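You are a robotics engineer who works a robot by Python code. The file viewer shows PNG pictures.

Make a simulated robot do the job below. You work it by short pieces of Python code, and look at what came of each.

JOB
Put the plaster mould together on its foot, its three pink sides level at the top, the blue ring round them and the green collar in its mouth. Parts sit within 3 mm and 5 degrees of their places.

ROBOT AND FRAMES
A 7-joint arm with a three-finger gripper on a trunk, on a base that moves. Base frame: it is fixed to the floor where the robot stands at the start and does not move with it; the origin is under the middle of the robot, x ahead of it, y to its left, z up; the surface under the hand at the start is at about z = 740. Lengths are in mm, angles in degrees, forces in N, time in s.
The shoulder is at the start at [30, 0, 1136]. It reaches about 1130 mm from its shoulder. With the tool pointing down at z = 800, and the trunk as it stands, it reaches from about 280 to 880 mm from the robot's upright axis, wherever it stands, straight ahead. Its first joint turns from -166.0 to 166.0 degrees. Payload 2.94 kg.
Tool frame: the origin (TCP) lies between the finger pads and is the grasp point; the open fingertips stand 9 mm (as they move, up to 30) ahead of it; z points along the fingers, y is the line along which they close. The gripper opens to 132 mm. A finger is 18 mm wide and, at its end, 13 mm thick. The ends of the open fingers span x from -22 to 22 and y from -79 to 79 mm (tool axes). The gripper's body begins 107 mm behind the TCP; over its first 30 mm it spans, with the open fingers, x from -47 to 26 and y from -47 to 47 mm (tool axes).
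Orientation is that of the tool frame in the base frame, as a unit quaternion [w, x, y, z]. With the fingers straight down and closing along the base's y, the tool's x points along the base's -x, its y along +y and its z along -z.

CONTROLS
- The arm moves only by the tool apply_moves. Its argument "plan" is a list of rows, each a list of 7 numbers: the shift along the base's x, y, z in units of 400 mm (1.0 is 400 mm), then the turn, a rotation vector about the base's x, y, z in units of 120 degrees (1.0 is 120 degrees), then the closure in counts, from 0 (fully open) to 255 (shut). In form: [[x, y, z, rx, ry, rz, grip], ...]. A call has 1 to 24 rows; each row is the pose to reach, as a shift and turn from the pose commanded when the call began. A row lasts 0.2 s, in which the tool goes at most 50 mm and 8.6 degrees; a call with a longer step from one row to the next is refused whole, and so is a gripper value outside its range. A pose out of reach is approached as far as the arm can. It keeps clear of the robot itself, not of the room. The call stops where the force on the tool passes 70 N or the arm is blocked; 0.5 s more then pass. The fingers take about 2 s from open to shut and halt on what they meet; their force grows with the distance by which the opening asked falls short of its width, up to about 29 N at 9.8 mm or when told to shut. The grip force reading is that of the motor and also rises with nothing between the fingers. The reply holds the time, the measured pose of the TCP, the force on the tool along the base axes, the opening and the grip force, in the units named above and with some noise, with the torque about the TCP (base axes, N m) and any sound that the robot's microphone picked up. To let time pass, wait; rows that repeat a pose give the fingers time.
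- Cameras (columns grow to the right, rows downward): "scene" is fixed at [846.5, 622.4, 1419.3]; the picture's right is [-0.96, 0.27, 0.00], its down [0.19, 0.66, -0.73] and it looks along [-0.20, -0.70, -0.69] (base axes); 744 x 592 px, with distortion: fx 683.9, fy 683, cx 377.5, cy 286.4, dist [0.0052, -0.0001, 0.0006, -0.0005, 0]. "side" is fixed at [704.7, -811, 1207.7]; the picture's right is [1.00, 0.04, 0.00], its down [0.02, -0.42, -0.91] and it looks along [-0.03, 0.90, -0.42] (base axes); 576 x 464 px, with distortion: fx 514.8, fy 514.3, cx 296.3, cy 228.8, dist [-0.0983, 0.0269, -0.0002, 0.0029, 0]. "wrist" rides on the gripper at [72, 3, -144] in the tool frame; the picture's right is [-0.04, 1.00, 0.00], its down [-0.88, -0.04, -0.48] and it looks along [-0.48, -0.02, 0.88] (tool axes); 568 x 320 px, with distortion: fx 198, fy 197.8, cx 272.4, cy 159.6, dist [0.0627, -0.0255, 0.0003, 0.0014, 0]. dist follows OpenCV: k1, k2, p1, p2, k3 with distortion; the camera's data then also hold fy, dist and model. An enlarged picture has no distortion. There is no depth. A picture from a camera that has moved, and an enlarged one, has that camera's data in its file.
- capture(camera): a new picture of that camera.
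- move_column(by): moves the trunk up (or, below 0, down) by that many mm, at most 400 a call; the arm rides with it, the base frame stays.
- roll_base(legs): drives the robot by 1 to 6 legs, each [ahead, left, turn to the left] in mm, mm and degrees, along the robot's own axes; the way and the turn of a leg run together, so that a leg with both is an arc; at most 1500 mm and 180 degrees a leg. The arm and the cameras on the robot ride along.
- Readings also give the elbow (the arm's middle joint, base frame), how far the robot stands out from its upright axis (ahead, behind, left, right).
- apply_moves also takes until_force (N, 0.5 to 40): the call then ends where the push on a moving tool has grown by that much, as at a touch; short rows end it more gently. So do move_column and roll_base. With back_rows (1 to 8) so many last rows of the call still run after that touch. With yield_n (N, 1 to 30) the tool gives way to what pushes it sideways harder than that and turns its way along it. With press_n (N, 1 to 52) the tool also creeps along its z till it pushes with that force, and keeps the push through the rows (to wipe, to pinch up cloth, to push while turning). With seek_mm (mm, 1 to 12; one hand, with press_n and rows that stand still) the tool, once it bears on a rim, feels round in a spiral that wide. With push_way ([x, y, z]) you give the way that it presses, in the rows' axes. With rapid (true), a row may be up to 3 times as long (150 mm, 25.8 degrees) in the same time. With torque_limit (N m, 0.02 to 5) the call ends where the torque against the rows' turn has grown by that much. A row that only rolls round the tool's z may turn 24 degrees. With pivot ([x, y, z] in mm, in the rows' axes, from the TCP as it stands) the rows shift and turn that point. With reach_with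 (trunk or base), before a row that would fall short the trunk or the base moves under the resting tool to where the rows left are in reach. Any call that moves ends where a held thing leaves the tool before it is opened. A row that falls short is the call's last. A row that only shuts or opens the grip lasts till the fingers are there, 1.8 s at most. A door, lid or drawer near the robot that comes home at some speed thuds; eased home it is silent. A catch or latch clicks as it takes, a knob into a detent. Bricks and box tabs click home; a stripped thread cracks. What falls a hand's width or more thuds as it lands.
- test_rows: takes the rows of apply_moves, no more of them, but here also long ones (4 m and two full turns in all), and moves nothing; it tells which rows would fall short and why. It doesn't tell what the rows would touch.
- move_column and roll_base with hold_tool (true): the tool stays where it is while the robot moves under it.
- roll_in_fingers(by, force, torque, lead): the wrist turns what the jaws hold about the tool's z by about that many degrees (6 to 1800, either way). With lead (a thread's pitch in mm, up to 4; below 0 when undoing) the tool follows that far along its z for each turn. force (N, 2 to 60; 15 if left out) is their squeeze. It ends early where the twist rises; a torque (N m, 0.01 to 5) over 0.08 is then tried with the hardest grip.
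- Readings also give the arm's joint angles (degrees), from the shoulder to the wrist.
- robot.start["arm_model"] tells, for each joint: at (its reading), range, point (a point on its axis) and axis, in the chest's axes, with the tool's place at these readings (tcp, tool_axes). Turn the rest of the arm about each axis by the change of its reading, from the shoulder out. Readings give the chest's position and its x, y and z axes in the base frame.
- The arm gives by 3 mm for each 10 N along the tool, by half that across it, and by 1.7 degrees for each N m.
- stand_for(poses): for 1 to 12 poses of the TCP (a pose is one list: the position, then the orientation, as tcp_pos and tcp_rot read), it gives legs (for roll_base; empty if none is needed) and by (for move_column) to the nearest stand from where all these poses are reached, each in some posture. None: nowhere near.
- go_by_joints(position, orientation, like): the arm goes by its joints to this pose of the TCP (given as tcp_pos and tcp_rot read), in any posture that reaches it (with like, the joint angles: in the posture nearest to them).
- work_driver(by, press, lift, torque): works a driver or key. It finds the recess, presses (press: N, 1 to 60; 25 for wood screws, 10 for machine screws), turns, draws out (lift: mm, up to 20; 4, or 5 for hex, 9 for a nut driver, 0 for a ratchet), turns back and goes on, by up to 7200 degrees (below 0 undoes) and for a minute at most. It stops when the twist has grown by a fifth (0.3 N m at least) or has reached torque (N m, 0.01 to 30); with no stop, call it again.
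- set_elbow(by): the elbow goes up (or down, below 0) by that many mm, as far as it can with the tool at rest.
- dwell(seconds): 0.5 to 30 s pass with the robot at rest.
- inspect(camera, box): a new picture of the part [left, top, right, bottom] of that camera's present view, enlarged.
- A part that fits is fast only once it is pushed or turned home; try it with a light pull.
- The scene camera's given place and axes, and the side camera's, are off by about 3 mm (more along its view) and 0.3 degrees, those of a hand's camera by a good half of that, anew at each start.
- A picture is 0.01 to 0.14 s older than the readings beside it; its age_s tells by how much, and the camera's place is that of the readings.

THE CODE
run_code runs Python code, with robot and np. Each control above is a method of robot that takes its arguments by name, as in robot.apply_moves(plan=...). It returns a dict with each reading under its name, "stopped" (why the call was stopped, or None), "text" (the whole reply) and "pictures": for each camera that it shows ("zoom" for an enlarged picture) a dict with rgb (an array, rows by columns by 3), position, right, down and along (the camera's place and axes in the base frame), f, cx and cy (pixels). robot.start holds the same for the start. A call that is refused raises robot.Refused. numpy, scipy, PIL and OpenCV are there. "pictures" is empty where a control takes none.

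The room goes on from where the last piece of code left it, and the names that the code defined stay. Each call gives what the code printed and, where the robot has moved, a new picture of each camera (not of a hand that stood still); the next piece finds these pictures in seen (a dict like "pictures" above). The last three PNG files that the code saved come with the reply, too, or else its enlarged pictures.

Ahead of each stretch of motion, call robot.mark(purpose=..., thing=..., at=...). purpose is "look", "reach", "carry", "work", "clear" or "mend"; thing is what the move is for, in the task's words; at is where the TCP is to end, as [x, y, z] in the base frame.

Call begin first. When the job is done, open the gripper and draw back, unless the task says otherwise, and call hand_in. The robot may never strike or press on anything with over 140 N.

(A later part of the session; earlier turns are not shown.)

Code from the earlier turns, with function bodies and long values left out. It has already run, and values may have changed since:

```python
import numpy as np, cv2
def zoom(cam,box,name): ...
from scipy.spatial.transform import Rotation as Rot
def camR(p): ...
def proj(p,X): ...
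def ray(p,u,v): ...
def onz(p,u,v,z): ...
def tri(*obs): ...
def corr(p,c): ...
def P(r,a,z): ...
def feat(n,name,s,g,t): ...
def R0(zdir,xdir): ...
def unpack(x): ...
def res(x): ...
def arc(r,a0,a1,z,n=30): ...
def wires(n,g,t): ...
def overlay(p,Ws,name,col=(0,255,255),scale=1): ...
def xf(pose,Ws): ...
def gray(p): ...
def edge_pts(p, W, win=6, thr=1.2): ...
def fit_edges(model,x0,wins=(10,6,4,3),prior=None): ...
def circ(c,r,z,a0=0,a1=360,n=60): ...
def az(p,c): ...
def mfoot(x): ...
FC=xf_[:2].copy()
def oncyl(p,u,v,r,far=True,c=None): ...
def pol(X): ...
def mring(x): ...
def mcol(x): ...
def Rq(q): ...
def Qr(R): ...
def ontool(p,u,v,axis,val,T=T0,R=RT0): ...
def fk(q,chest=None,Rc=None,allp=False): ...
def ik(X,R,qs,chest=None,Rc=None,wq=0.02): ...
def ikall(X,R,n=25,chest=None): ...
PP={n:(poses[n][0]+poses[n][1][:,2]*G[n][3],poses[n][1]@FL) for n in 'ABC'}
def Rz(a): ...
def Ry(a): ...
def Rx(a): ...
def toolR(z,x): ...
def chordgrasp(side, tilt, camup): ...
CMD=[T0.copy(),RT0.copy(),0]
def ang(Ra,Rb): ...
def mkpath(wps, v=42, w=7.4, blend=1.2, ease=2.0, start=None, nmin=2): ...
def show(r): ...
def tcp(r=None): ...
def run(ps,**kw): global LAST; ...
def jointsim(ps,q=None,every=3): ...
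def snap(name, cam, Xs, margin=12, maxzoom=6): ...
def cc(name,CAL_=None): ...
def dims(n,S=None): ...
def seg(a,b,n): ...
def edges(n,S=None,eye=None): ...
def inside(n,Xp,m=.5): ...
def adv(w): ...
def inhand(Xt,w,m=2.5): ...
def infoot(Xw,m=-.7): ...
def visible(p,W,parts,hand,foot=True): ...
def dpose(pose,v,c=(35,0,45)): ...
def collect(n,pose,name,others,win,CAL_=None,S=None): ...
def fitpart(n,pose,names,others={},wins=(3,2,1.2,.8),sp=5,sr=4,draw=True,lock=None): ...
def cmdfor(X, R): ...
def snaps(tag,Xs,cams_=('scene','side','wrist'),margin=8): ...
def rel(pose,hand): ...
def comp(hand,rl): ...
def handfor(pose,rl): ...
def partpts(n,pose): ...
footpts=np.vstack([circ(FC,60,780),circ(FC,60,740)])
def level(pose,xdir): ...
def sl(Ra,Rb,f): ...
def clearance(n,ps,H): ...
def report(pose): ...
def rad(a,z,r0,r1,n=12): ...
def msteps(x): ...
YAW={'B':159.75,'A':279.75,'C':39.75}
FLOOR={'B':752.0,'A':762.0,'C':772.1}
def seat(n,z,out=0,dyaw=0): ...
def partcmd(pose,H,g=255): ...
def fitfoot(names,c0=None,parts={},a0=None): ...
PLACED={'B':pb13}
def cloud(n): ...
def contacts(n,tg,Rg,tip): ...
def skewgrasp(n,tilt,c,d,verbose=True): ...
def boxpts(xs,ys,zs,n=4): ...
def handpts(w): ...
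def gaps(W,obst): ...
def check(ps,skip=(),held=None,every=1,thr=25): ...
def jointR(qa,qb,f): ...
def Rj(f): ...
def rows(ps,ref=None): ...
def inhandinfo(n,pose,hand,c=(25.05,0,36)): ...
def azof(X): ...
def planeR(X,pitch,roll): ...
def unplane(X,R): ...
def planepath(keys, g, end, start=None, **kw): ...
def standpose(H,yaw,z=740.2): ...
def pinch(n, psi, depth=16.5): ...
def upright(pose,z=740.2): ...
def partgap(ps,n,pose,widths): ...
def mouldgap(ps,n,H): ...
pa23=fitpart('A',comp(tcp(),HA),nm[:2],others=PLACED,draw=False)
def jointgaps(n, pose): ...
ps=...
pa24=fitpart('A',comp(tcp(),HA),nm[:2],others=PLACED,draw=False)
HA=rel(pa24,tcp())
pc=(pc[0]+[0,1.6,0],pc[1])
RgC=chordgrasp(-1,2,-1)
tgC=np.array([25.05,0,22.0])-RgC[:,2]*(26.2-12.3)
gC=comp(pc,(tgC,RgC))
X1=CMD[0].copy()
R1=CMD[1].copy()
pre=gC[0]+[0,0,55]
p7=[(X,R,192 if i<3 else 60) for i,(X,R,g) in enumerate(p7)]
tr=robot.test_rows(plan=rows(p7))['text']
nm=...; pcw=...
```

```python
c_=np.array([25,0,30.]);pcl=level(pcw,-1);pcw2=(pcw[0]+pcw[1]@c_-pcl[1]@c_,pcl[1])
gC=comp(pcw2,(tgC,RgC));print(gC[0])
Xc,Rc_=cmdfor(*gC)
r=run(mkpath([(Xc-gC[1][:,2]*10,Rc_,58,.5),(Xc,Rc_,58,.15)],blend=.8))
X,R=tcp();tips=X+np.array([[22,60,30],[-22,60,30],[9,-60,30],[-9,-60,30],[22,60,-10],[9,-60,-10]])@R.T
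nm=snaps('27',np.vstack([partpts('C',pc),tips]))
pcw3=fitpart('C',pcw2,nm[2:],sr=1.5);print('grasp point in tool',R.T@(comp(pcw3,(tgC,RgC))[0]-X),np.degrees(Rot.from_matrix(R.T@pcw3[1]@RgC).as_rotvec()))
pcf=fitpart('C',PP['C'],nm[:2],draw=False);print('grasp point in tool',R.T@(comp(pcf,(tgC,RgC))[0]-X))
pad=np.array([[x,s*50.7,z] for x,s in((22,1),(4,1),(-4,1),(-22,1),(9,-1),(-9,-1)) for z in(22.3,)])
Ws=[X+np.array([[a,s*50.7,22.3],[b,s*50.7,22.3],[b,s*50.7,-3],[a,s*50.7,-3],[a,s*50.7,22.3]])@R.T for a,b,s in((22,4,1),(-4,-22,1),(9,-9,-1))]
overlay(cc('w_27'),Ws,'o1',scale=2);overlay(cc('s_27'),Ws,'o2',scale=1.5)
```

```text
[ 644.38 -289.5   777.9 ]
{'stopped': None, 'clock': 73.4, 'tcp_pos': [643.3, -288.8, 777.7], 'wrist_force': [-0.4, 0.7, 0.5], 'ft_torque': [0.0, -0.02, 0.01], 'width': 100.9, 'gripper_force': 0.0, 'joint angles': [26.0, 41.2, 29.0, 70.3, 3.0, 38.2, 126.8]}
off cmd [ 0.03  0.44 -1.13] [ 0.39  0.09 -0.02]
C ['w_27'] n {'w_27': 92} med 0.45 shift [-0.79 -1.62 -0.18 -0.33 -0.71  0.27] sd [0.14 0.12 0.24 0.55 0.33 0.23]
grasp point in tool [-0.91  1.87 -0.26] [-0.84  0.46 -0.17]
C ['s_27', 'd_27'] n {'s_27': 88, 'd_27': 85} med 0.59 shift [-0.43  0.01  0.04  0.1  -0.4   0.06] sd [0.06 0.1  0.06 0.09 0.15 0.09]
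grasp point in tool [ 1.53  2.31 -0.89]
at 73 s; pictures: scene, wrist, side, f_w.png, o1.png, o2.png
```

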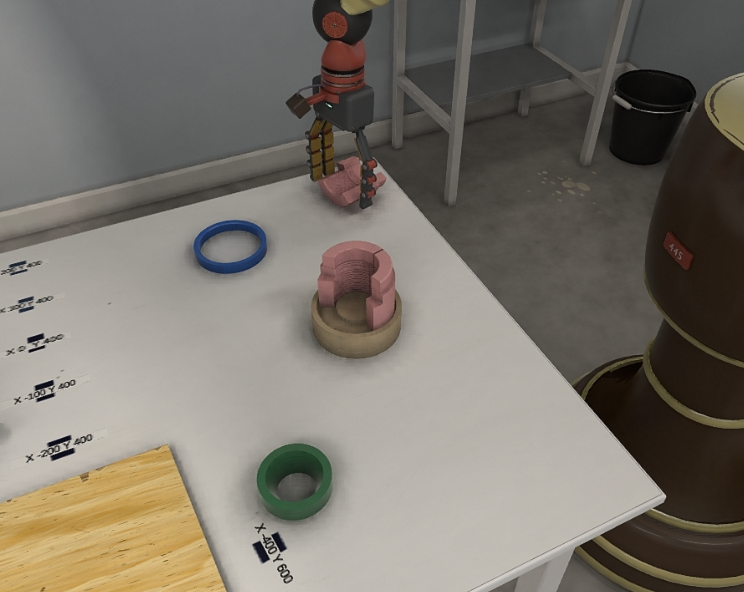

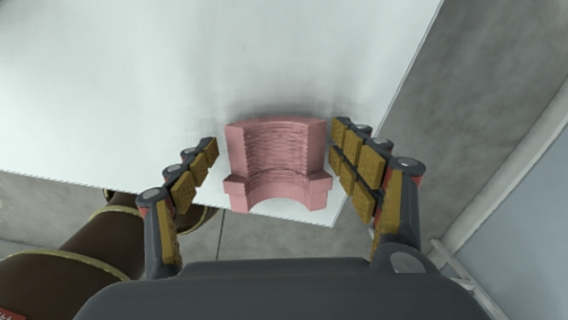

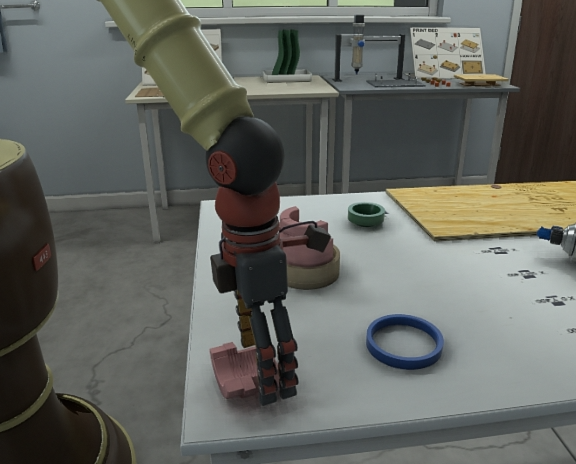

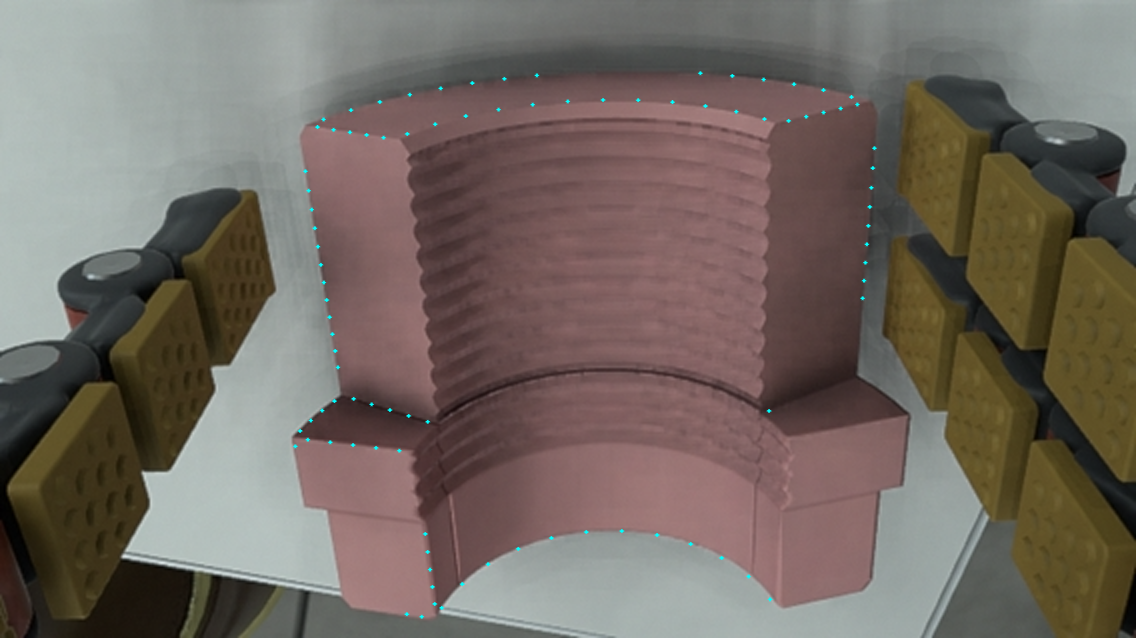

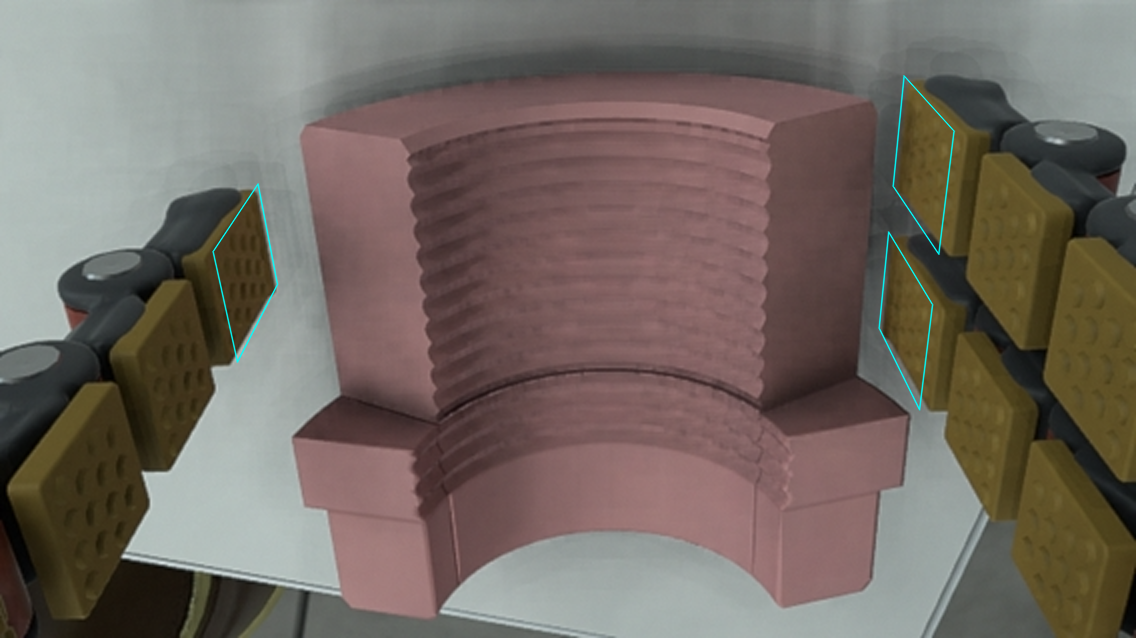

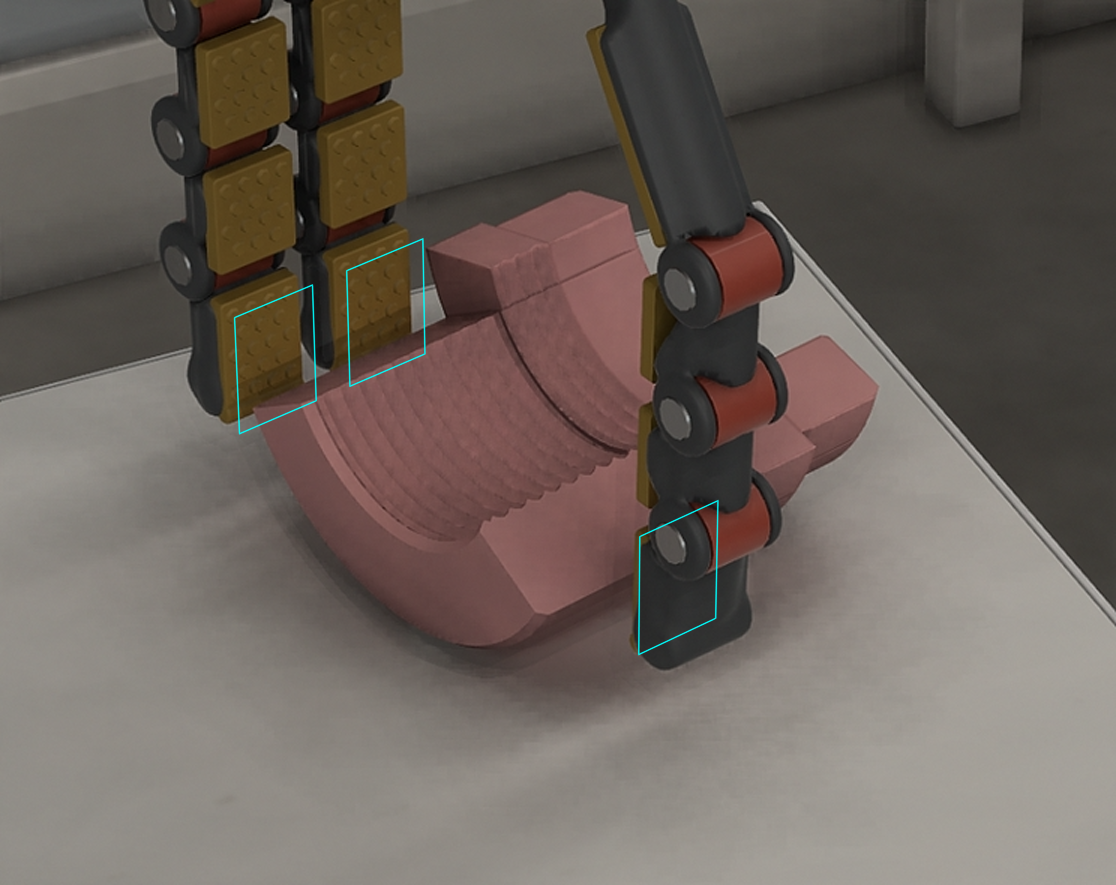

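```python
X1=CMD[0]+R@np.array([-.5,1.7,0])
r=run([(X1,CMD[1],62),(X1,CMD[1],255)])
nm=snaps('28',np.vstack([partpts('C',pc),tips]))
pcw4=fitpart('C',pcw3,nm[2:],sr=1.5,draw=False);HC=inhandinfo('C',pcw4,tcp(),(25.05,0,22));print(np.degrees(Rot.from_matrix(HC[1]@RgC).as_rotvec()))
pcf=fitpart('C',pcf,nm[:2],draw=False);HCf=inhandinfo('C',pcf,tcp(),(25.05,0,22));print(np.degrees(Rot.from_matrix(HCf[1]@RgC).as_rotvec()))
def planepath(keys,g,end,start=None,f0=.25,f1=.75,**kw):
    st=start or CMD;p0,r0=unplane(st[0],st[1]);p1_,r1=unplane(*end);E0_=st[1]@planeR(st[0],p0,r0).T;E1=end[1]@planeR(end[0],p1_,r1).T
    allk=[(st[0],0,0,1)]+list(keys);wps=[]
    for a,b in zip(allk,allk[1:]):
        for f in np.linspace(0,1,7)[1:]:
            X=np.array(a[0])*(1-f)+np.array(b[0])*f;fp=a[1]*(1-f)+b[1]*f;fr=a[2]*(1-f)+b[2]*f
            E=sl(E0_,np.eye(3),min(1,fp/f0)) if fp<f1 else sl(np.eye(3),E1,np.clip((fp-f1)/(1-f1),0,1))
            wps.append((X,E@planeR(X,p0+(p1_-p0)*fp,r0+(r1-r0)*fr),g,b[3]))
    return mkpath(wps,start=(st[0],st[1],g),**kw)
SP=np.array([603.,-190.]);Hm=(HC[0],HCf[1]);sC=standpose(Hm,3);print(sC[0],unplane(*sC),unplane(*tcp()))
X1=CMD[0].copy();st=(X1+[0,0,14],CMD[1],255)
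keys=[(X1+[-3,6,45],.05,.1,.7),(np.array([630,-250,836.]),.35,.5,1),(np.array([615,-215,832.]),.68,.82,1),(sC[0]+[2,-2,42],.98,1,1),(sC[0]+[0,0,11],1,1,.45)]
p8=planepath(keys,255,sC,start=st,f1=.55,w=7.8,v=40,blend=1.0);print(len(p8));q=jointsim(p8,None,2);check(p8,skip=('A','C'),held=('C',Hm,85.5));check([(sC[0],sC[1],255)],skip=('A','C'),held=('C',Hm,85.5),thr=60)
print(robot.test_rows(plan=rows(p8[:23]+[(sC[0]-[0,0,4],sC[1],255)]))['text'])
```

```text
{'stopped': None, 'clock': 74.9, 'tcp_pos': [645.1, -290.4, 778.9], 'wrist_force': [-0.2, -1.3, -0.9], 'ft_torque': [0.0, -0.02, 0.0], 'width': 85.6, 'gripper_force': 28.4, 'joint angles': [26.0, 41.2, 28.9, 70.2, 2.8, 38.1, 127.0]}
off cmd [1.57 0.59 0.1 ] [ 0.19 -0.07 -0.05]
C ['w_28'] n {'w_28': 74} med 0.44 shift [ 0.5   0.04  0.35 -0.35  0.02 -0.31] sd [0.22 0.19 0.37 0.66 0.39 0.25]
tcp in part [10.48  0.18 21.14] ref pt in tool [-1.31  0.05 14.54]
[-0.91  0.24  0.11]
C ['s_28', 'd_28'] n {'s_28': 76, 'd_28': 82} med 0.71 shift [-0.52  0.03 -0.07 -0.23 -0.34 -0.35] sd [0.07 0.12 0.07 0.13 0.15 0.1 ]
tcp in part [10.9   0.15 22.48] ref pt in tool [ 0.04 -0.04 14.16]
[-0.43  0.24  0.09]
[ 603.   -190.    761.34] (np.float64(88.11390386789607), np.float64(-0.7831956672878737)) (np.float64(1.3498317908753894), np.float64(129.8526166193432))
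27
0 [ 643. -290.  796.] [ 26.  40.  29.  71.   2.  39. 126.] dq 1 err 0.0
2 [ 641. -286.  816.] [ 26.  36.  30.  74.   2.  35. 118.] dq 5 err 0.0
4 [ 639. -279.  826.] [ 25.  31.  33.  79.   2.  28. 106.] dq 6 err 0.0
6 [ 636. -270.  829.] [24. 26. 36. 84.  1. 17. 94.] dq 6 err 0.0
8 [ 633. -261.  832.] [23. 22. 39. 88. -2.  7. 83.] dq 5 err 0.0
10 [ 631. -253.  835.] [23. 21. 39. 93.  4. -4. 64.] dq 17 err 0.1
12 [ 627. -243.  835.] [ 22.  18.  43.  97.   1. -16.  55.] dq 7 err 0.0
14 [ 623. -233.  834.] [ 21.  17.  48.  99.   0. -30.  43.] dq 7 err 0.0
16 [ 619. -223.  833.] [ 22.  17.  52. 100.  -4. -43.  34.] dq 6 err 0.0
18 [ 615. -215.  830.] [ 24.  19.  56.  98. -11. -55.  24.] dq 6 err 0.0
20 [ 611. -206.  821.] [ 27.  23.  61.  94. -19. -69.  15.] dq 7 err 0.0
22 [ 607. -197.  810.] [ 31.  30.  66.  86. -29. -82.   5.] dq 6 err 0.0
24 [ 604. -191.  789.] [ 33.  37.  67.  78. -35. -90.  -2.] dq 4 err 0.0
26 [ 603. -190.  772.] [ 33.  41.  68.  75. -36. -91.  -2.] dq 1 err 0.0
0 [ 643. -290.  796.] ['part-table:16']
1 [ 642. -289.  804.] ['part-table:24']
24 [ 604. -191.  789.] ['fing-table:25']
25 [ 603. -190.  777.] ['fing-table:12', 'part-table:15']
26 [ 603. -190.  772.] ['fing-table:8', 'body-table:25', 'part-table:11']
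0 [ 603. -190.  761.] ['fing-table:0', 'body-table:24', 'cam-table:45', 'part-table:0']
every row is in reach
at 75 s; pictures: scene, wrist, side, s_28.png, d_28.png, w_28.png
```

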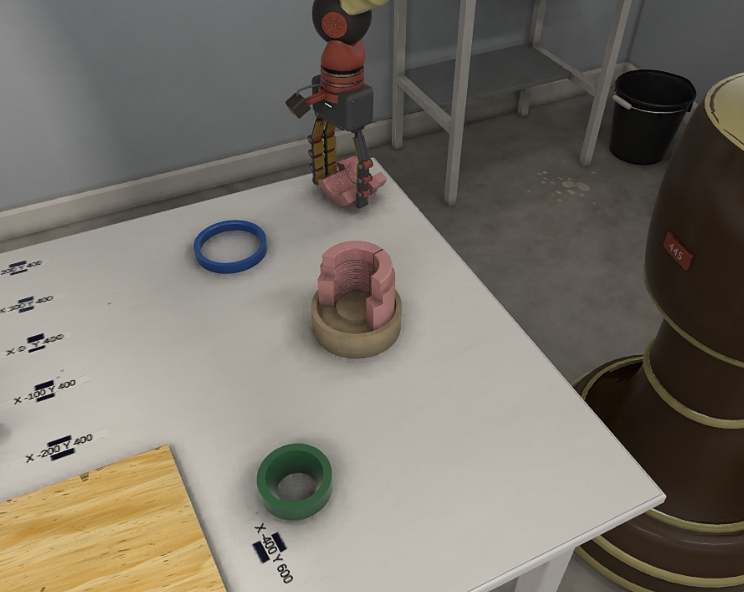

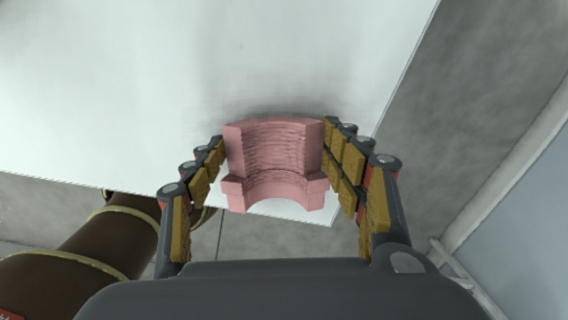

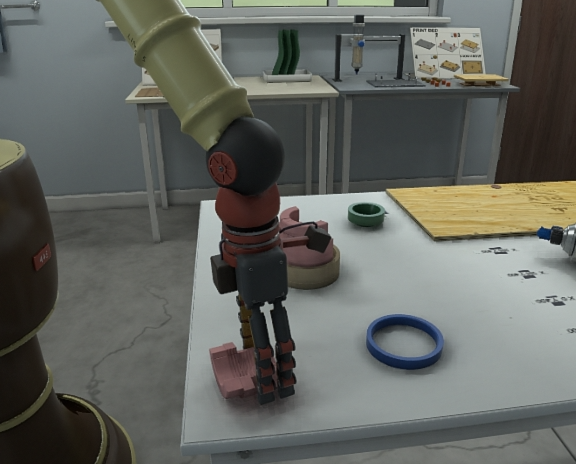

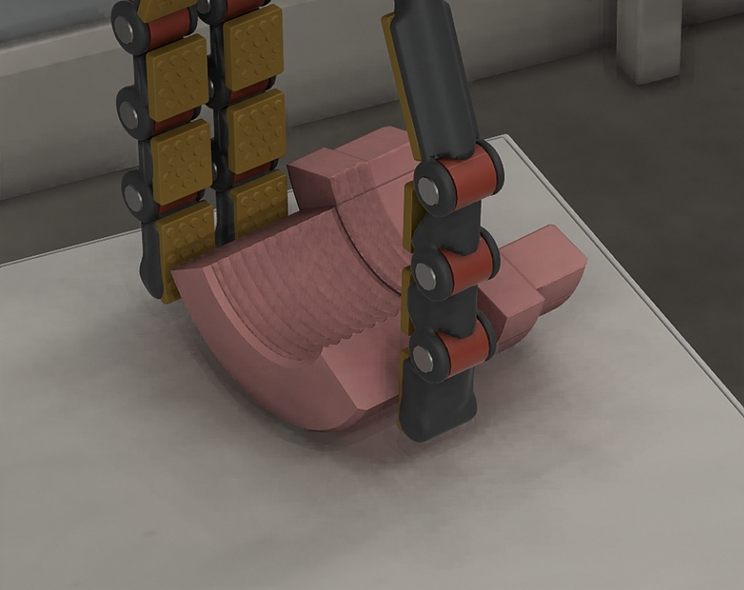

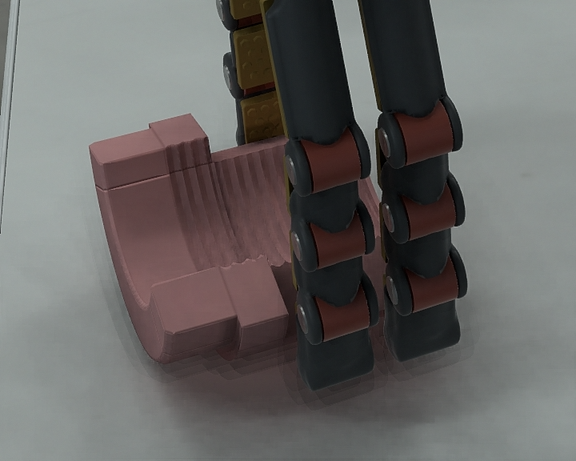

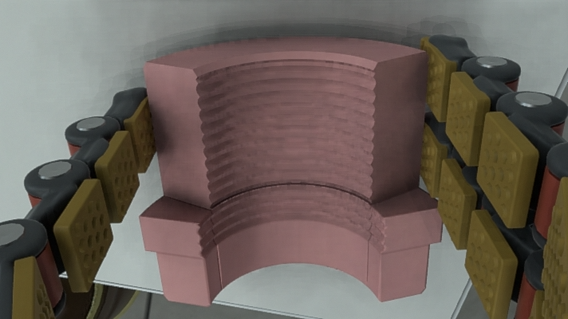

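```python
robot.mark(purpose='carry',thing='shortest pink side',at=[float(a) for a in sC[0]])
X1=CMD[0].copy();R1=CMD[1].copy()
r=run([(X1+[-.08*dz,.15*dz,dz],Rz(a)@R1,255) for dz,a in((1.5,0),(4.5,0),(9,1),(16,4),(25,9),(33,15),(38,20),(40,22))])
if not r['stopped'] and r['width']>84:
    keys=[(np.array([630,-250,836.]),.35,.42,1),(np.array([615,-215,832.]),.68,.78,1),(sC[0]+[2,-2,42],.98,1,1),(sC[0]+[0,0,12],1,1,.45)]
    p8=planepath(keys,255,sC,f1=.55,w=7.9,v=40,blend=1.0);print(len(p8),max(np.linalg.norm(np.diff(np.array(rows(p8))[:,3:6],axis=0),axis=1))*120)
    check(p8,skip=('A','C'),held=('C',Hm,85.5))
    tr=robot.test_rows(plan=rows(p8[:24]))['text'];print(tr)
    if 'every row' in tr:
        r=run(p8)
        nm=snaps('29',np.vstack([partpts('C',comp(tcp(),Hm))]),('scene','side'),margin=14)
        pc29=fitpart('C',comp(tcp(),Hm),nm[:2],others=PLACED,wins=(4,3,2,1.2,.8));report(pc29)
```

```text
{'stopped': None, 'clock': 77.0, 'tcp_pos': [641.7, -284.3, 818.3], 'wrist_force': [0.1, 0.8, -1.0], 'ft_torque': [0.0, 0.02, -0.01], 'width': 85.6, 'gripper_force': 28.6, 'joint angles': [25.8, 37.4, 28.3, 72.1, 3.0, 41.3, 105.2]}
off cmd [ 1.37  0.69 -0.5 ] [ 0.17 -0.02  0.06]
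23 8.228729616084436
21 [ 603. -190.  778.] ['fing-table:13', 'part-table:16']
22 [ 603. -190.  773.] ['fing-table:9', 'body-table:25', 'part-table:12']
every row is in reach
{'stopped': None, 'clock': 82.0, 'tcp_pos': [603.5, -189.8, 772.1], 'wrist_force': [0.7, -1.0, -1.2], 'ft_torque': [0.0, 0.04, -0.04], 'width': 85.6, 'gripper_force': 28.9, 'joint angles': [33.5, 38.9, 70.5, 73.0, -35.8, -90.2, -1.7]}
off cmd [ 0.5   0.2  -1.24] [-0.11  0.27 -0.38]
C ['s_29', 'd_29'] n {'s_29': 97, 'd_29': 100} med 0.35 shift [-0.46 -1.29  0.11  0.   -0.55  0.3 ] sd [0.04 0.11 0.06 0.12 0.08 0.08]
axis at bottom rel foot [-104.81 -190.03] z 750.79 yaw 2.92 lean x,y [-0.28  0.1 ]
at 82 s; pictures: scene, wrist, side, d_29.png, f_s.png, f_d.png
```

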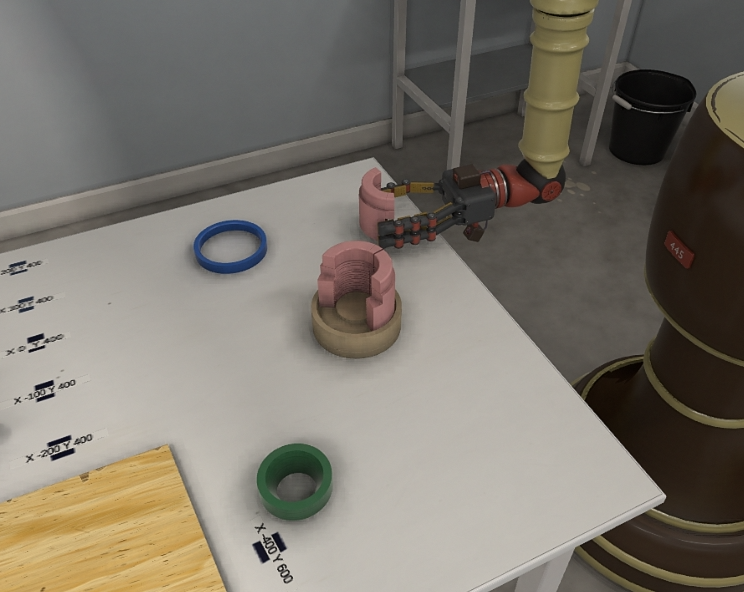

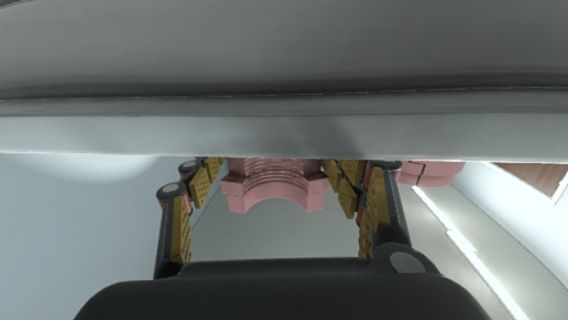

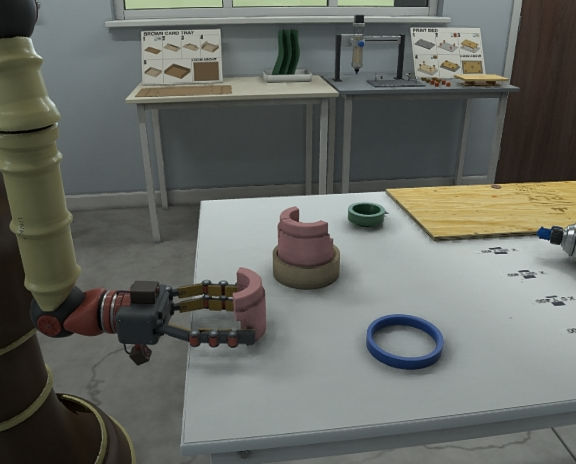

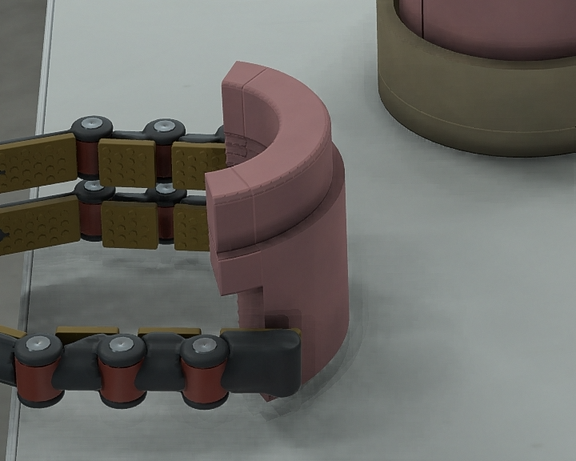

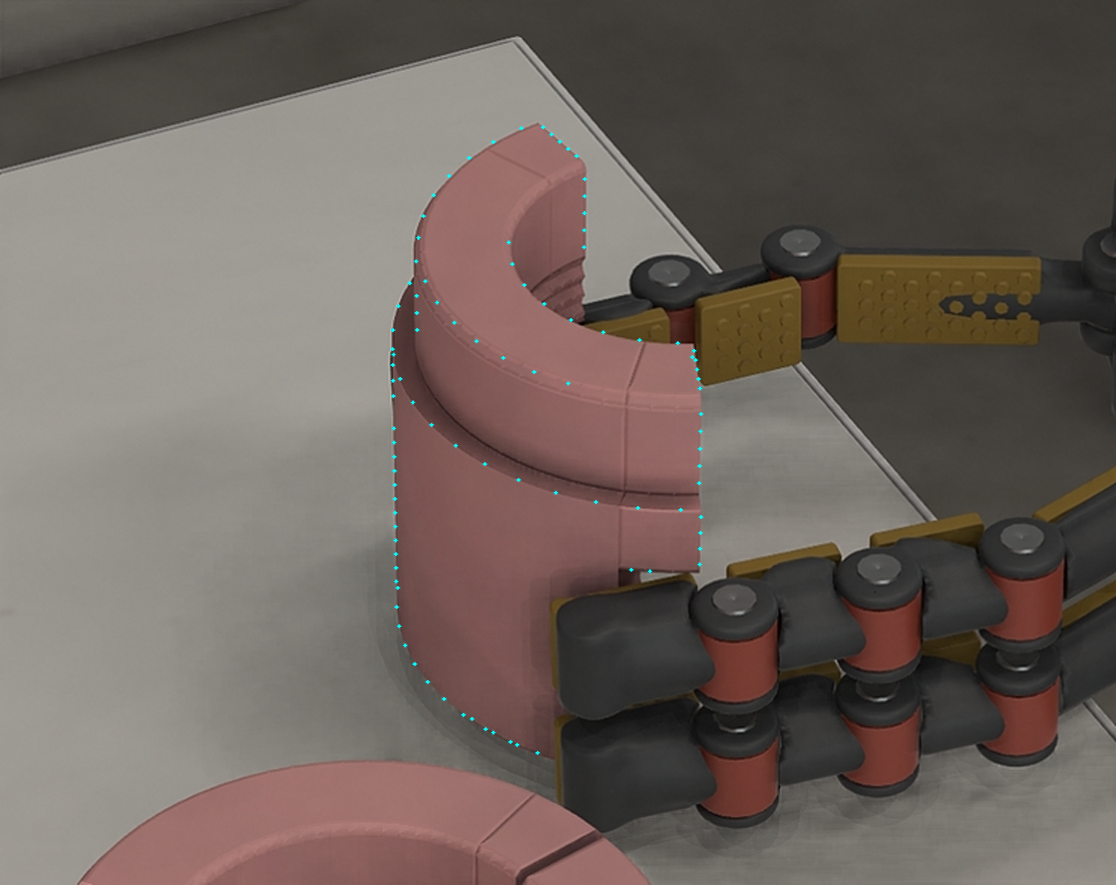

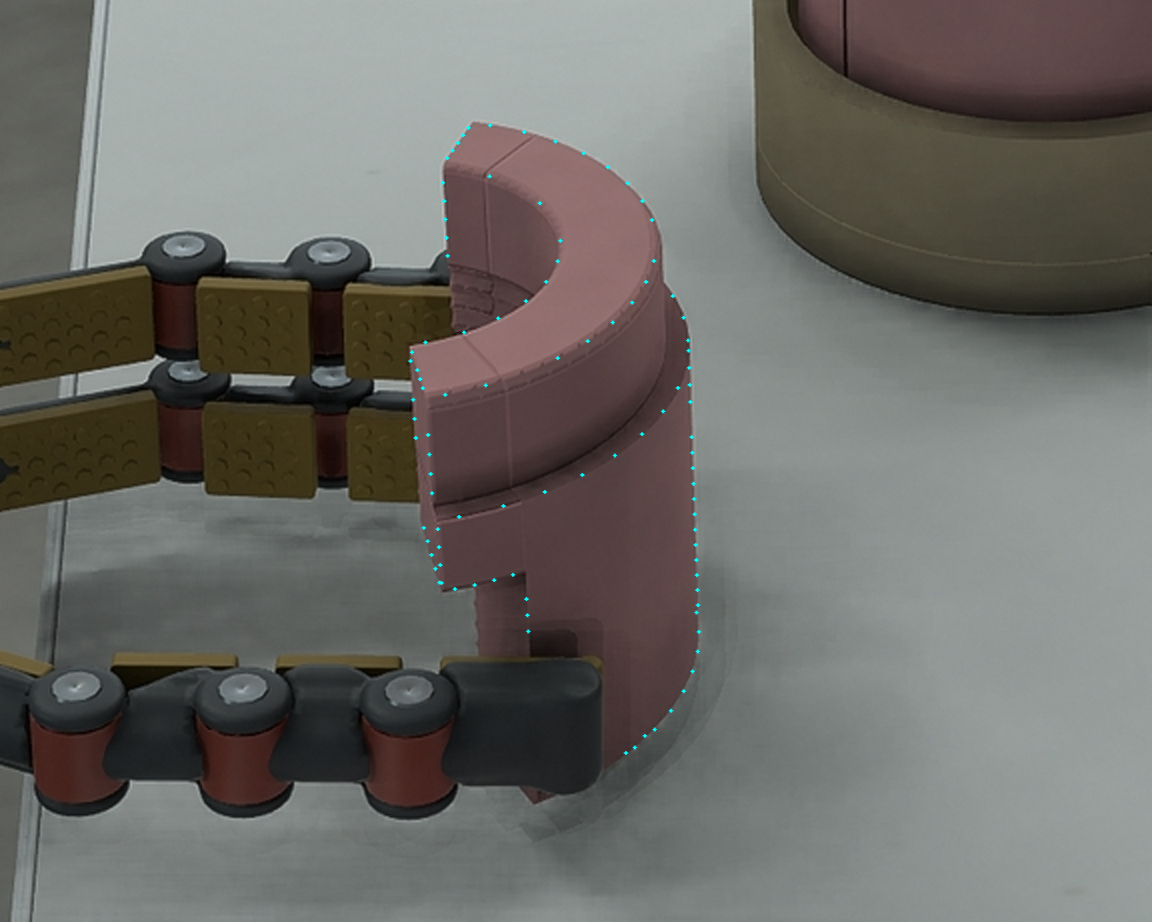

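```python
X1=CMD[0].copy()
r=run([(X1-[0,0,dz],CMD[1],255) for dz in(3,6,8,9.5,11,12.5,14)],until_force=2.5)
nm=snaps('30',np.vstack([partpts('C',pc29)-[0,0,9]]),('scene','side'),margin=14)
pc30=fitpart('C',(pc29[0]-[0,0,9.3],pc29[1]),nm[:2],others=PLACED,draw=False);report(pc30)
pC=upright(pc30);tgC2,RgC2=pinch('C',0);gC2=comp(pC,(tgC2,RgC2));gC2=(gC2[0]+[0,1.3,0],gC2[1]);print(gC2[0],ikall(*gC2),ikall(*comp(seat('C',772),(tgC2,RgC2))))
X1=CMD[0].copy();back=-CMD[1][:,2]
keys=[(X1+back*14+[0,0,42],0,0,.6),(X1+back*22+[0,0,92],.08,.03,1),(gC2[0]+[-20,0,70],.5,.45,1),(gC2[0]+[0,0,62],.97,.97,1),(gC2[0]+[0,0,36],1,1,.5)]
p9=planepath(keys,28,gC2,f0=.45,f1=.75,w=7.8,v=42,blend=1.0);n=len(p9)
p9=[(X,R,28 if i<7 else 190) for i,(X,R,g) in enumerate(p9)];print(n);q=jointsim(p9,None,2)
partgap(p9,'C',pC,[max(32,117-13*max(0,i-7)) for i in range(n)]);check(p9,skip=('A','C'))
print(robot.test_rows(plan=rows(p9[:24]))['text'])
```

```text
clock: 83.7
tcp_pos: [603.8, -190.5, 763.3]
tcp_rot: [0.695, -0.014, 0.718, 0.013]
wrist_force: [0.4, 0.1, 0.4]
ft_torque: [0.06, -0.02, 0.02]
width: 85.6
gripper_force: 28.3
joint angles: [33.3, 40.7, 70.3, 71.6, -35.5, -90.3, -1.7]
elbow: [314.7, -184.2, 1187.7]
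joints allow a turn about the tool's z of: [180.0, -170.0]
trunk travel left (down, up): [-202.0, 338.0]
robot x, y, heading: [1.0, -0.9, -0.0]
stands out: [632.0, 270.0, 272.0, 277.0]
chest position: [5.0, -2.0, 1137.5]
chest axes: [[1.0, 0.0, -0.0042], [0.0001, 1.0, 0.0013], [0.0042, -0.0013, 1.0]]
stopped in row 6: the force on the tool changed by as much as was asked; the commanded pose now lies on the row's line, as far along as the tool got
C ['s_30', 'd_30'] n {'s_30': 89, 'd_30': 100} med 0.29 shift [ 1.39  0.47 -0.68  0.09  0.02 -0.07] sd [0.04 0.12 0.07 0.12 0.08 0.08]
axis at bottom rel foot [-103.44 -189.44] z 740.81 yaw 2.85 lean x,y [-0.26  0.01]
[ 630.56 -188.35  832.2 ] [array([17., 32., 30., 79., -0., 39., 70.])] [array([-2., 39., 23., 69., -0., 48., 52.])]
21
0 [ 602. -191.  769.] [ 33.  40.  70.  72. -35. -90.  -2.] dq 1 err 0.0
2 [ 589. -191.  814.] [ 34.  31.  71.  81. -34. -88.  -1.] dq 6 err 0.0
4 [ 585. -191.  861.] [ 30.  17.  66.  96. -25. -76.   6.] dq 7 err 0.0
6 [ 593. -190.  875.] [ 25.  11.  60. 103. -16. -61.  15.] dq 8 err 0.0
8 [ 601. -189.  887.] [ 20.   8.  54. 106.  -7. -44.  23.] dq 9 err 0.0
10 [ 609. -189.  899.] [ 18.   7.  47. 105.   0. -25.  29.] dq 9 err 0.0
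12 [ 615. -188.  900.] [ 18.   9.  42. 102.   3.  -7.  36.] dq 9 err 0.0
14 [ 621. -188.  898.] [17. 10. 44. 92. -2. 12. 51.] dq 8 err 0.0
16 [ 626. -188.  896.] [17. 16. 39. 85. -1. 28. 60.] dq 8 err 0.0
18 [ 630. -188.  885.] [17. 24. 35. 78. -0. 41. 68.] dq 5 err 0.0
20 [ 631. -188.  868.] [17. 27. 34. 76. -0. 43. 70.] dq 1 err 0.0
[11, 10, 11, 15, 27, 32, 34, 37, 35, 36, 37, 38, 39, 42, 44, 44, 44, 43, 35, 24, 19]
0 [ 602. -191.  769.] ['fing-table:5', 'body-table:25']
1 [ 597. -191.  785.] ['fing-table:21']
every row is in reach
at 84 s; pictures: scene, wrist, side, s_30.png, d_30.png
```

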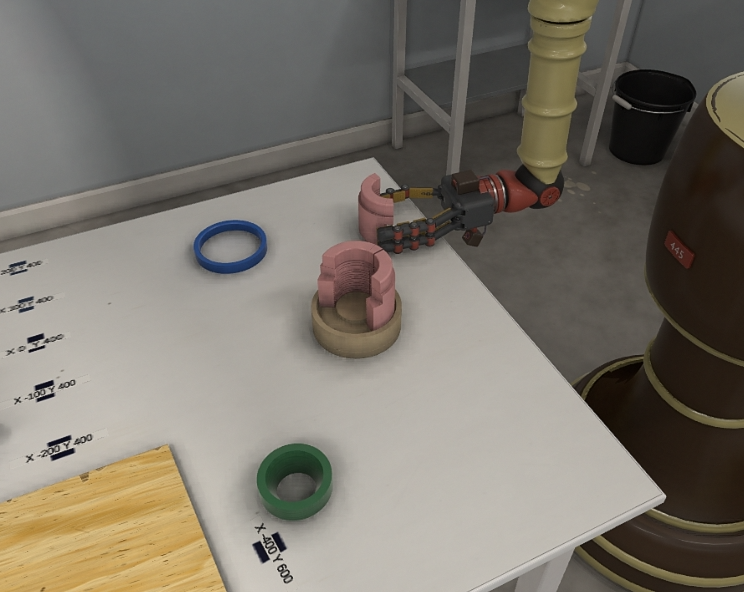

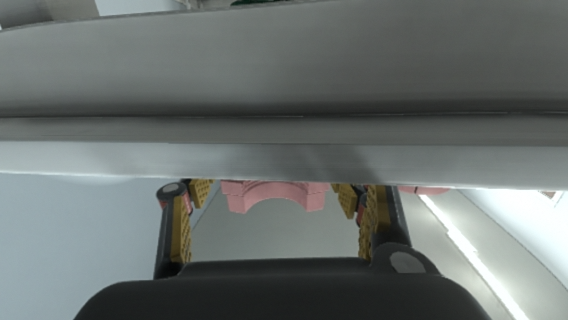

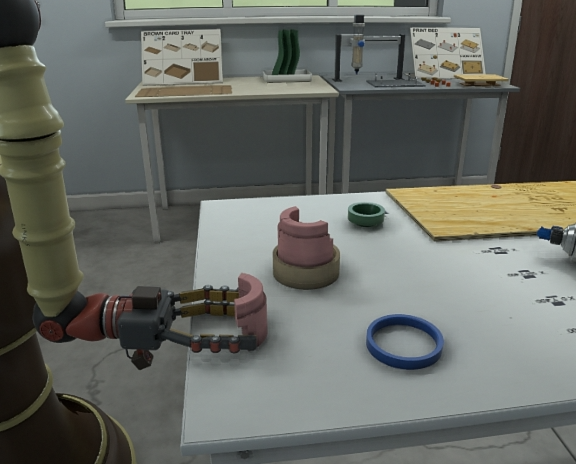

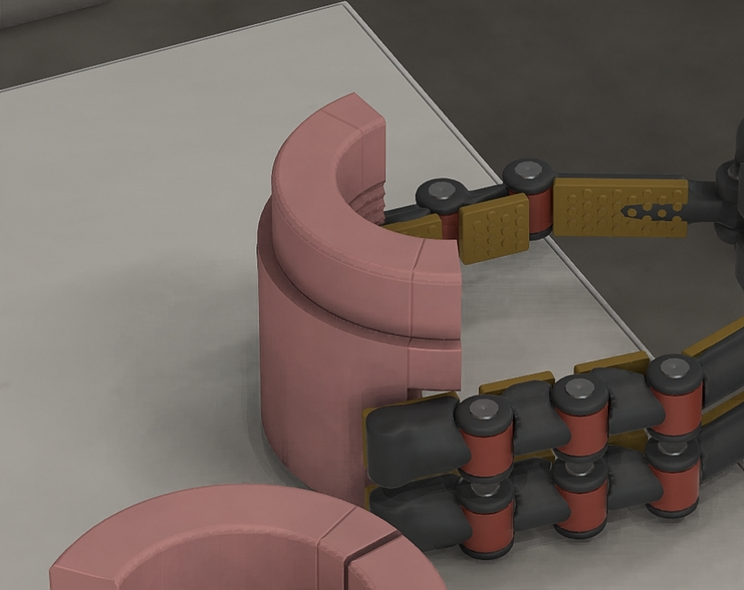

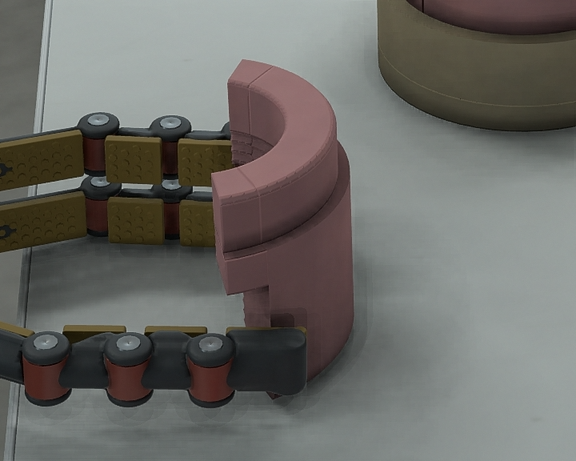

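```python
mouldpts=np.vstack([circ(FC,50,852),footpts]);nmM=snaps('31',mouldpts,('scene','side'),margin=4)
robot.mark(purpose='clear',thing='shortest pink side',at=[float(a) for a in keys[1][0]])
r=run([(CMD[0],CMD[1],28)])
robot.mark(purpose='reach',thing='shortest pink side',at=[float(a) for a in gC2[0]])
r=run(p9)
X,R=tcp();tips=X+np.array([[22,30,30],[-22,30,30],[9,-30,30],[-9,-30,30],[22,30,0],[9,-30,0]])@R.T
nm=snaps('32',np.vstack([partpts('C',pC),tips]))
pc32=fitpart('C',pC,nm[:2],others=PLACED,draw=False);report(pc32)
pc32w=fitpart('C',pc32,nm[2:],others=PLACED,sr=.7);report(pc32w)
for po in(pc32,pc32w): print('pinch point in tool',R.T@(comp(po,(tgC2,RgC2))[0]-X))
```

```text
{'stopped': None, 'clock': 84.7, 'tcp_pos': [603.7, -190.9, 763.4], 'wrist_force': [0.0, -0.5, -0.5], 'ft_torque': [0.03, 0.02, -0.02], 'width': 117.6, 'gripper_force': 0.2, 'joint angles': [33.4, 40.6, 70.3, 71.6, -35.6, -90.2, -1.6]}
off cmd [-0.1 -0.4  0.1] [-0.    0.24 -0.  ]
{'stopped': None, 'clock': 89.3, 'tcp_pos': [629.0, -187.7, 867.0], 'wrist_force': [-0.3, 0.2, 0.1], 'ft_torque': [0.02, 0.02, 0.01], 'width': 34.1, 'gripper_force': 0.1, 'joint angles': [17.5, 28.6, 28.2, 81.7, 0.1, 41.0, 69.4]}
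off cmd [-1.56  0.65 -1.2 ] [ 0.   -0.16  0.23]
C ['s_32', 'd_32'] n {'s_32': 87, 'd_32': 105} med 0.28 shift [-0.46  0.07 -0.39 -0.04 -0.29 -0.1 ] sd [0.03 0.1  0.07 0.12 0.07 0.07]
axis at bottom rel foot [-103.67 -189.35] z 739.64 yaw 2.75 lean x,y [-0.29  0.04]
C ['w_32'] n {'w_32': 82} med 0.42 shift [-2.09  0.37  0.37 -1.52  0.99  0.13] sd [0.12 0.17 0.88 0.24 0.16 0.32]
axis at bottom rel foot [-106.53 -190.24] z 740.68 yaw 2.87 lean x,y [0.71 1.56]
pinch point in tool [-1.9   0.67 35.19]
pinch point in tool [-0.21 -0.51 34.86]
at 89 s; pictures: scene, wrist, side, d_32.png, w_32.png, f_w.png
```

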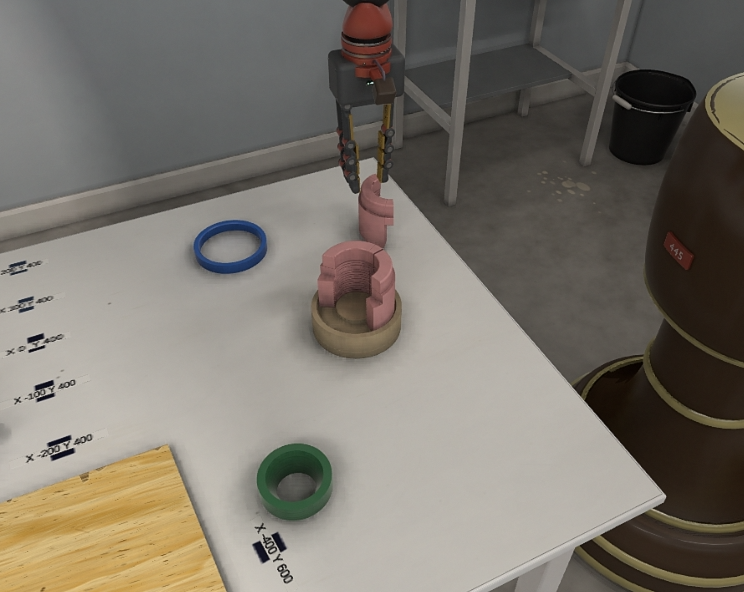

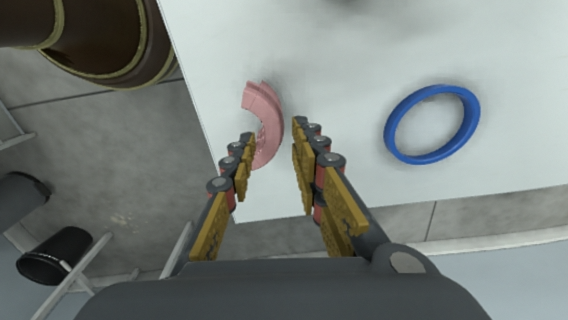

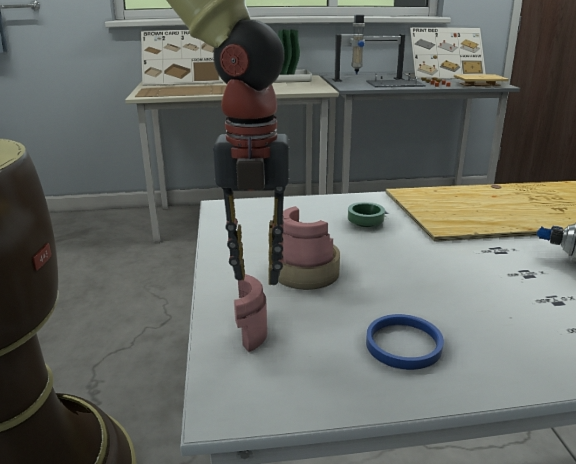

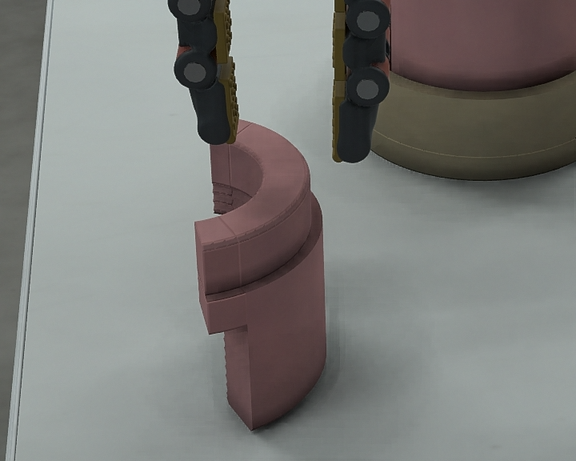

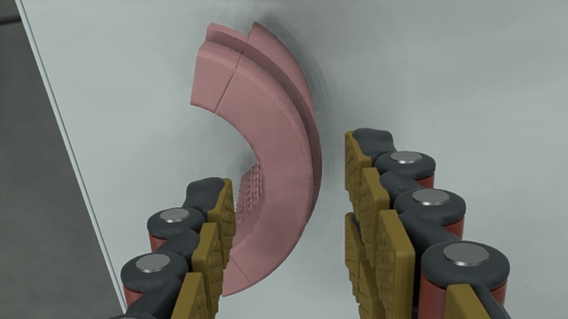

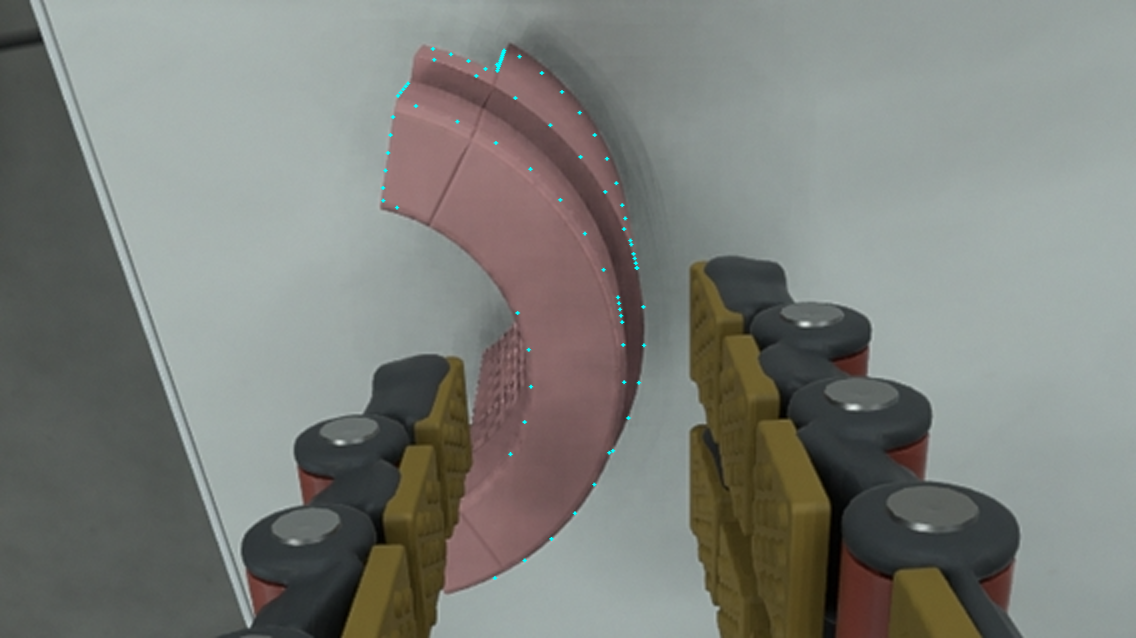

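```python
X,R=tcp();pC=upright(pc32)
gC2=(X+R@np.array([-.2,-.5,35.0]),pC[1]@RgC2)
Xc,Rc_=cmdfor(*gC2)
r=run(mkpath([(Xc+[0,0,8],Rc_,190,.4),(Xc,Rc_,196,.15)],blend=.8))
nm=snaps('33',np.vstack([partpts('C',pC)]),('wrist',))
pw=fitpart('C',pc32w,nm,others=PLACED,sr=.7,draw=False);X,R=tcp();e=R.T@(comp(pw,(tgC2,RgC2))[0]-X);print('pinch point in tool',e)
if abs(e[1])<1.5 and abs(r['wrist_force'][2])<2:
    r=run([(CMD[0],CMD[1],255)])
nm=snaps('34',np.vstack([partpts('C',pC),tips-[0,0,30]]))
pc34=fitpart('C',pC,nm[:2],others=PLACED,draw=False);report(pc34);HC2=rel(pc34,tcp())
for k in 'AB':
    PLACED[k]=fitpart(k,seat(k,FLOOR[k],.8,0),nmM,others={j:PLACED[j] for j in 'AB' if j!=k},draw=(k=='A'));report(PLACED[k]);jointgaps(k,PLACED[k])
```

```text
{'stopped': None, 'clock': 90.5, 'tcp_pos': [630.1, -188.5, 832.8], 'wrist_force': [0.0, -0.2, -0.7], 'ft_torque': [0.01, 0.06, 0.01], 'width': 30.1, 'gripper_force': 0.1, 'joint angles': [17.5, 31.5, 29.2, 80.4, 0.1, 38.7, 69.6]}
off cmd [-0.07  0.07 -0.4 ] [0.08 0.08 0.4 ]
C ['w_33'] n {'w_33': 85} med 0.43 shift [ 1.24 -0.97 -1.55 -0.01 -0.11  0.56] sd [0.12 0.19 0.82 0.25 0.17 0.38]
pinch point in tool [-0.37 -0.38  2.21]
{'stopped': None, 'clock': 91.3, 'tcp_pos': [630.0, -188.8, 833.0], 'wrist_force': [-1.1, 0.3, 0.7], 'ft_torque': [-0.01, 0.05, 0.02], 'width': 17.5, 'gripper_force': 29.2, 'joint angles': [17.5, 31.2, 29.4, 80.7, 0.2, 38.2, 69.5]}
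off cmd [-0.17 -0.23 -0.2 ] [ 0.09 -0.4   0.24]
C ['s_34', 'd_34'] n {'s_34': 67, 'd_34': 83} med 0.3 shift [ 0.62  0.11 -0.24 -0.15  0.48 -0.94] sd [0.04 0.12 0.07 0.14 0.08 0.08]
axis at bottom rel foot [-103.46 -188.78] z 740.26 yaw 1.8 lean x,y [0.49 0.15]
A ['s_31', 'd_31'] n {'s_31': 85, 'd_31': 92} med 0.48 shift [-0.62 -1.55  0.74 -2.09  0.02 -0.29] sd [0.09 0.16 0.06 0.26 0.1  0.26]
axis at bottom rel foot [-0.33 -3.97] z 761.51 yaw 279.47 lean x,y [0.02 2.09]
   A cw [2.87, 2.88]   A ccw [4.19, 4.37]
B ['s_31', 'd_31'] n {'s_31': 94, 'd_31': 73} med 0.39 shift [-0.22  0.42  0.11  0.33 -0.03 -0.03] sd [0.08 0.2  0.1  0.26 0.12 0.11]
axis at bottom rel foot [-0.95  0.94] z 752.06 yaw 159.72 lean x,y [-0.03 -0.33]
   B cw [0.96, 1.05]   B ccw [1.54, 1.66]
at 91 s; pictures: scene, wrist, side, w_34.png, f_s.png, f_d.png
```

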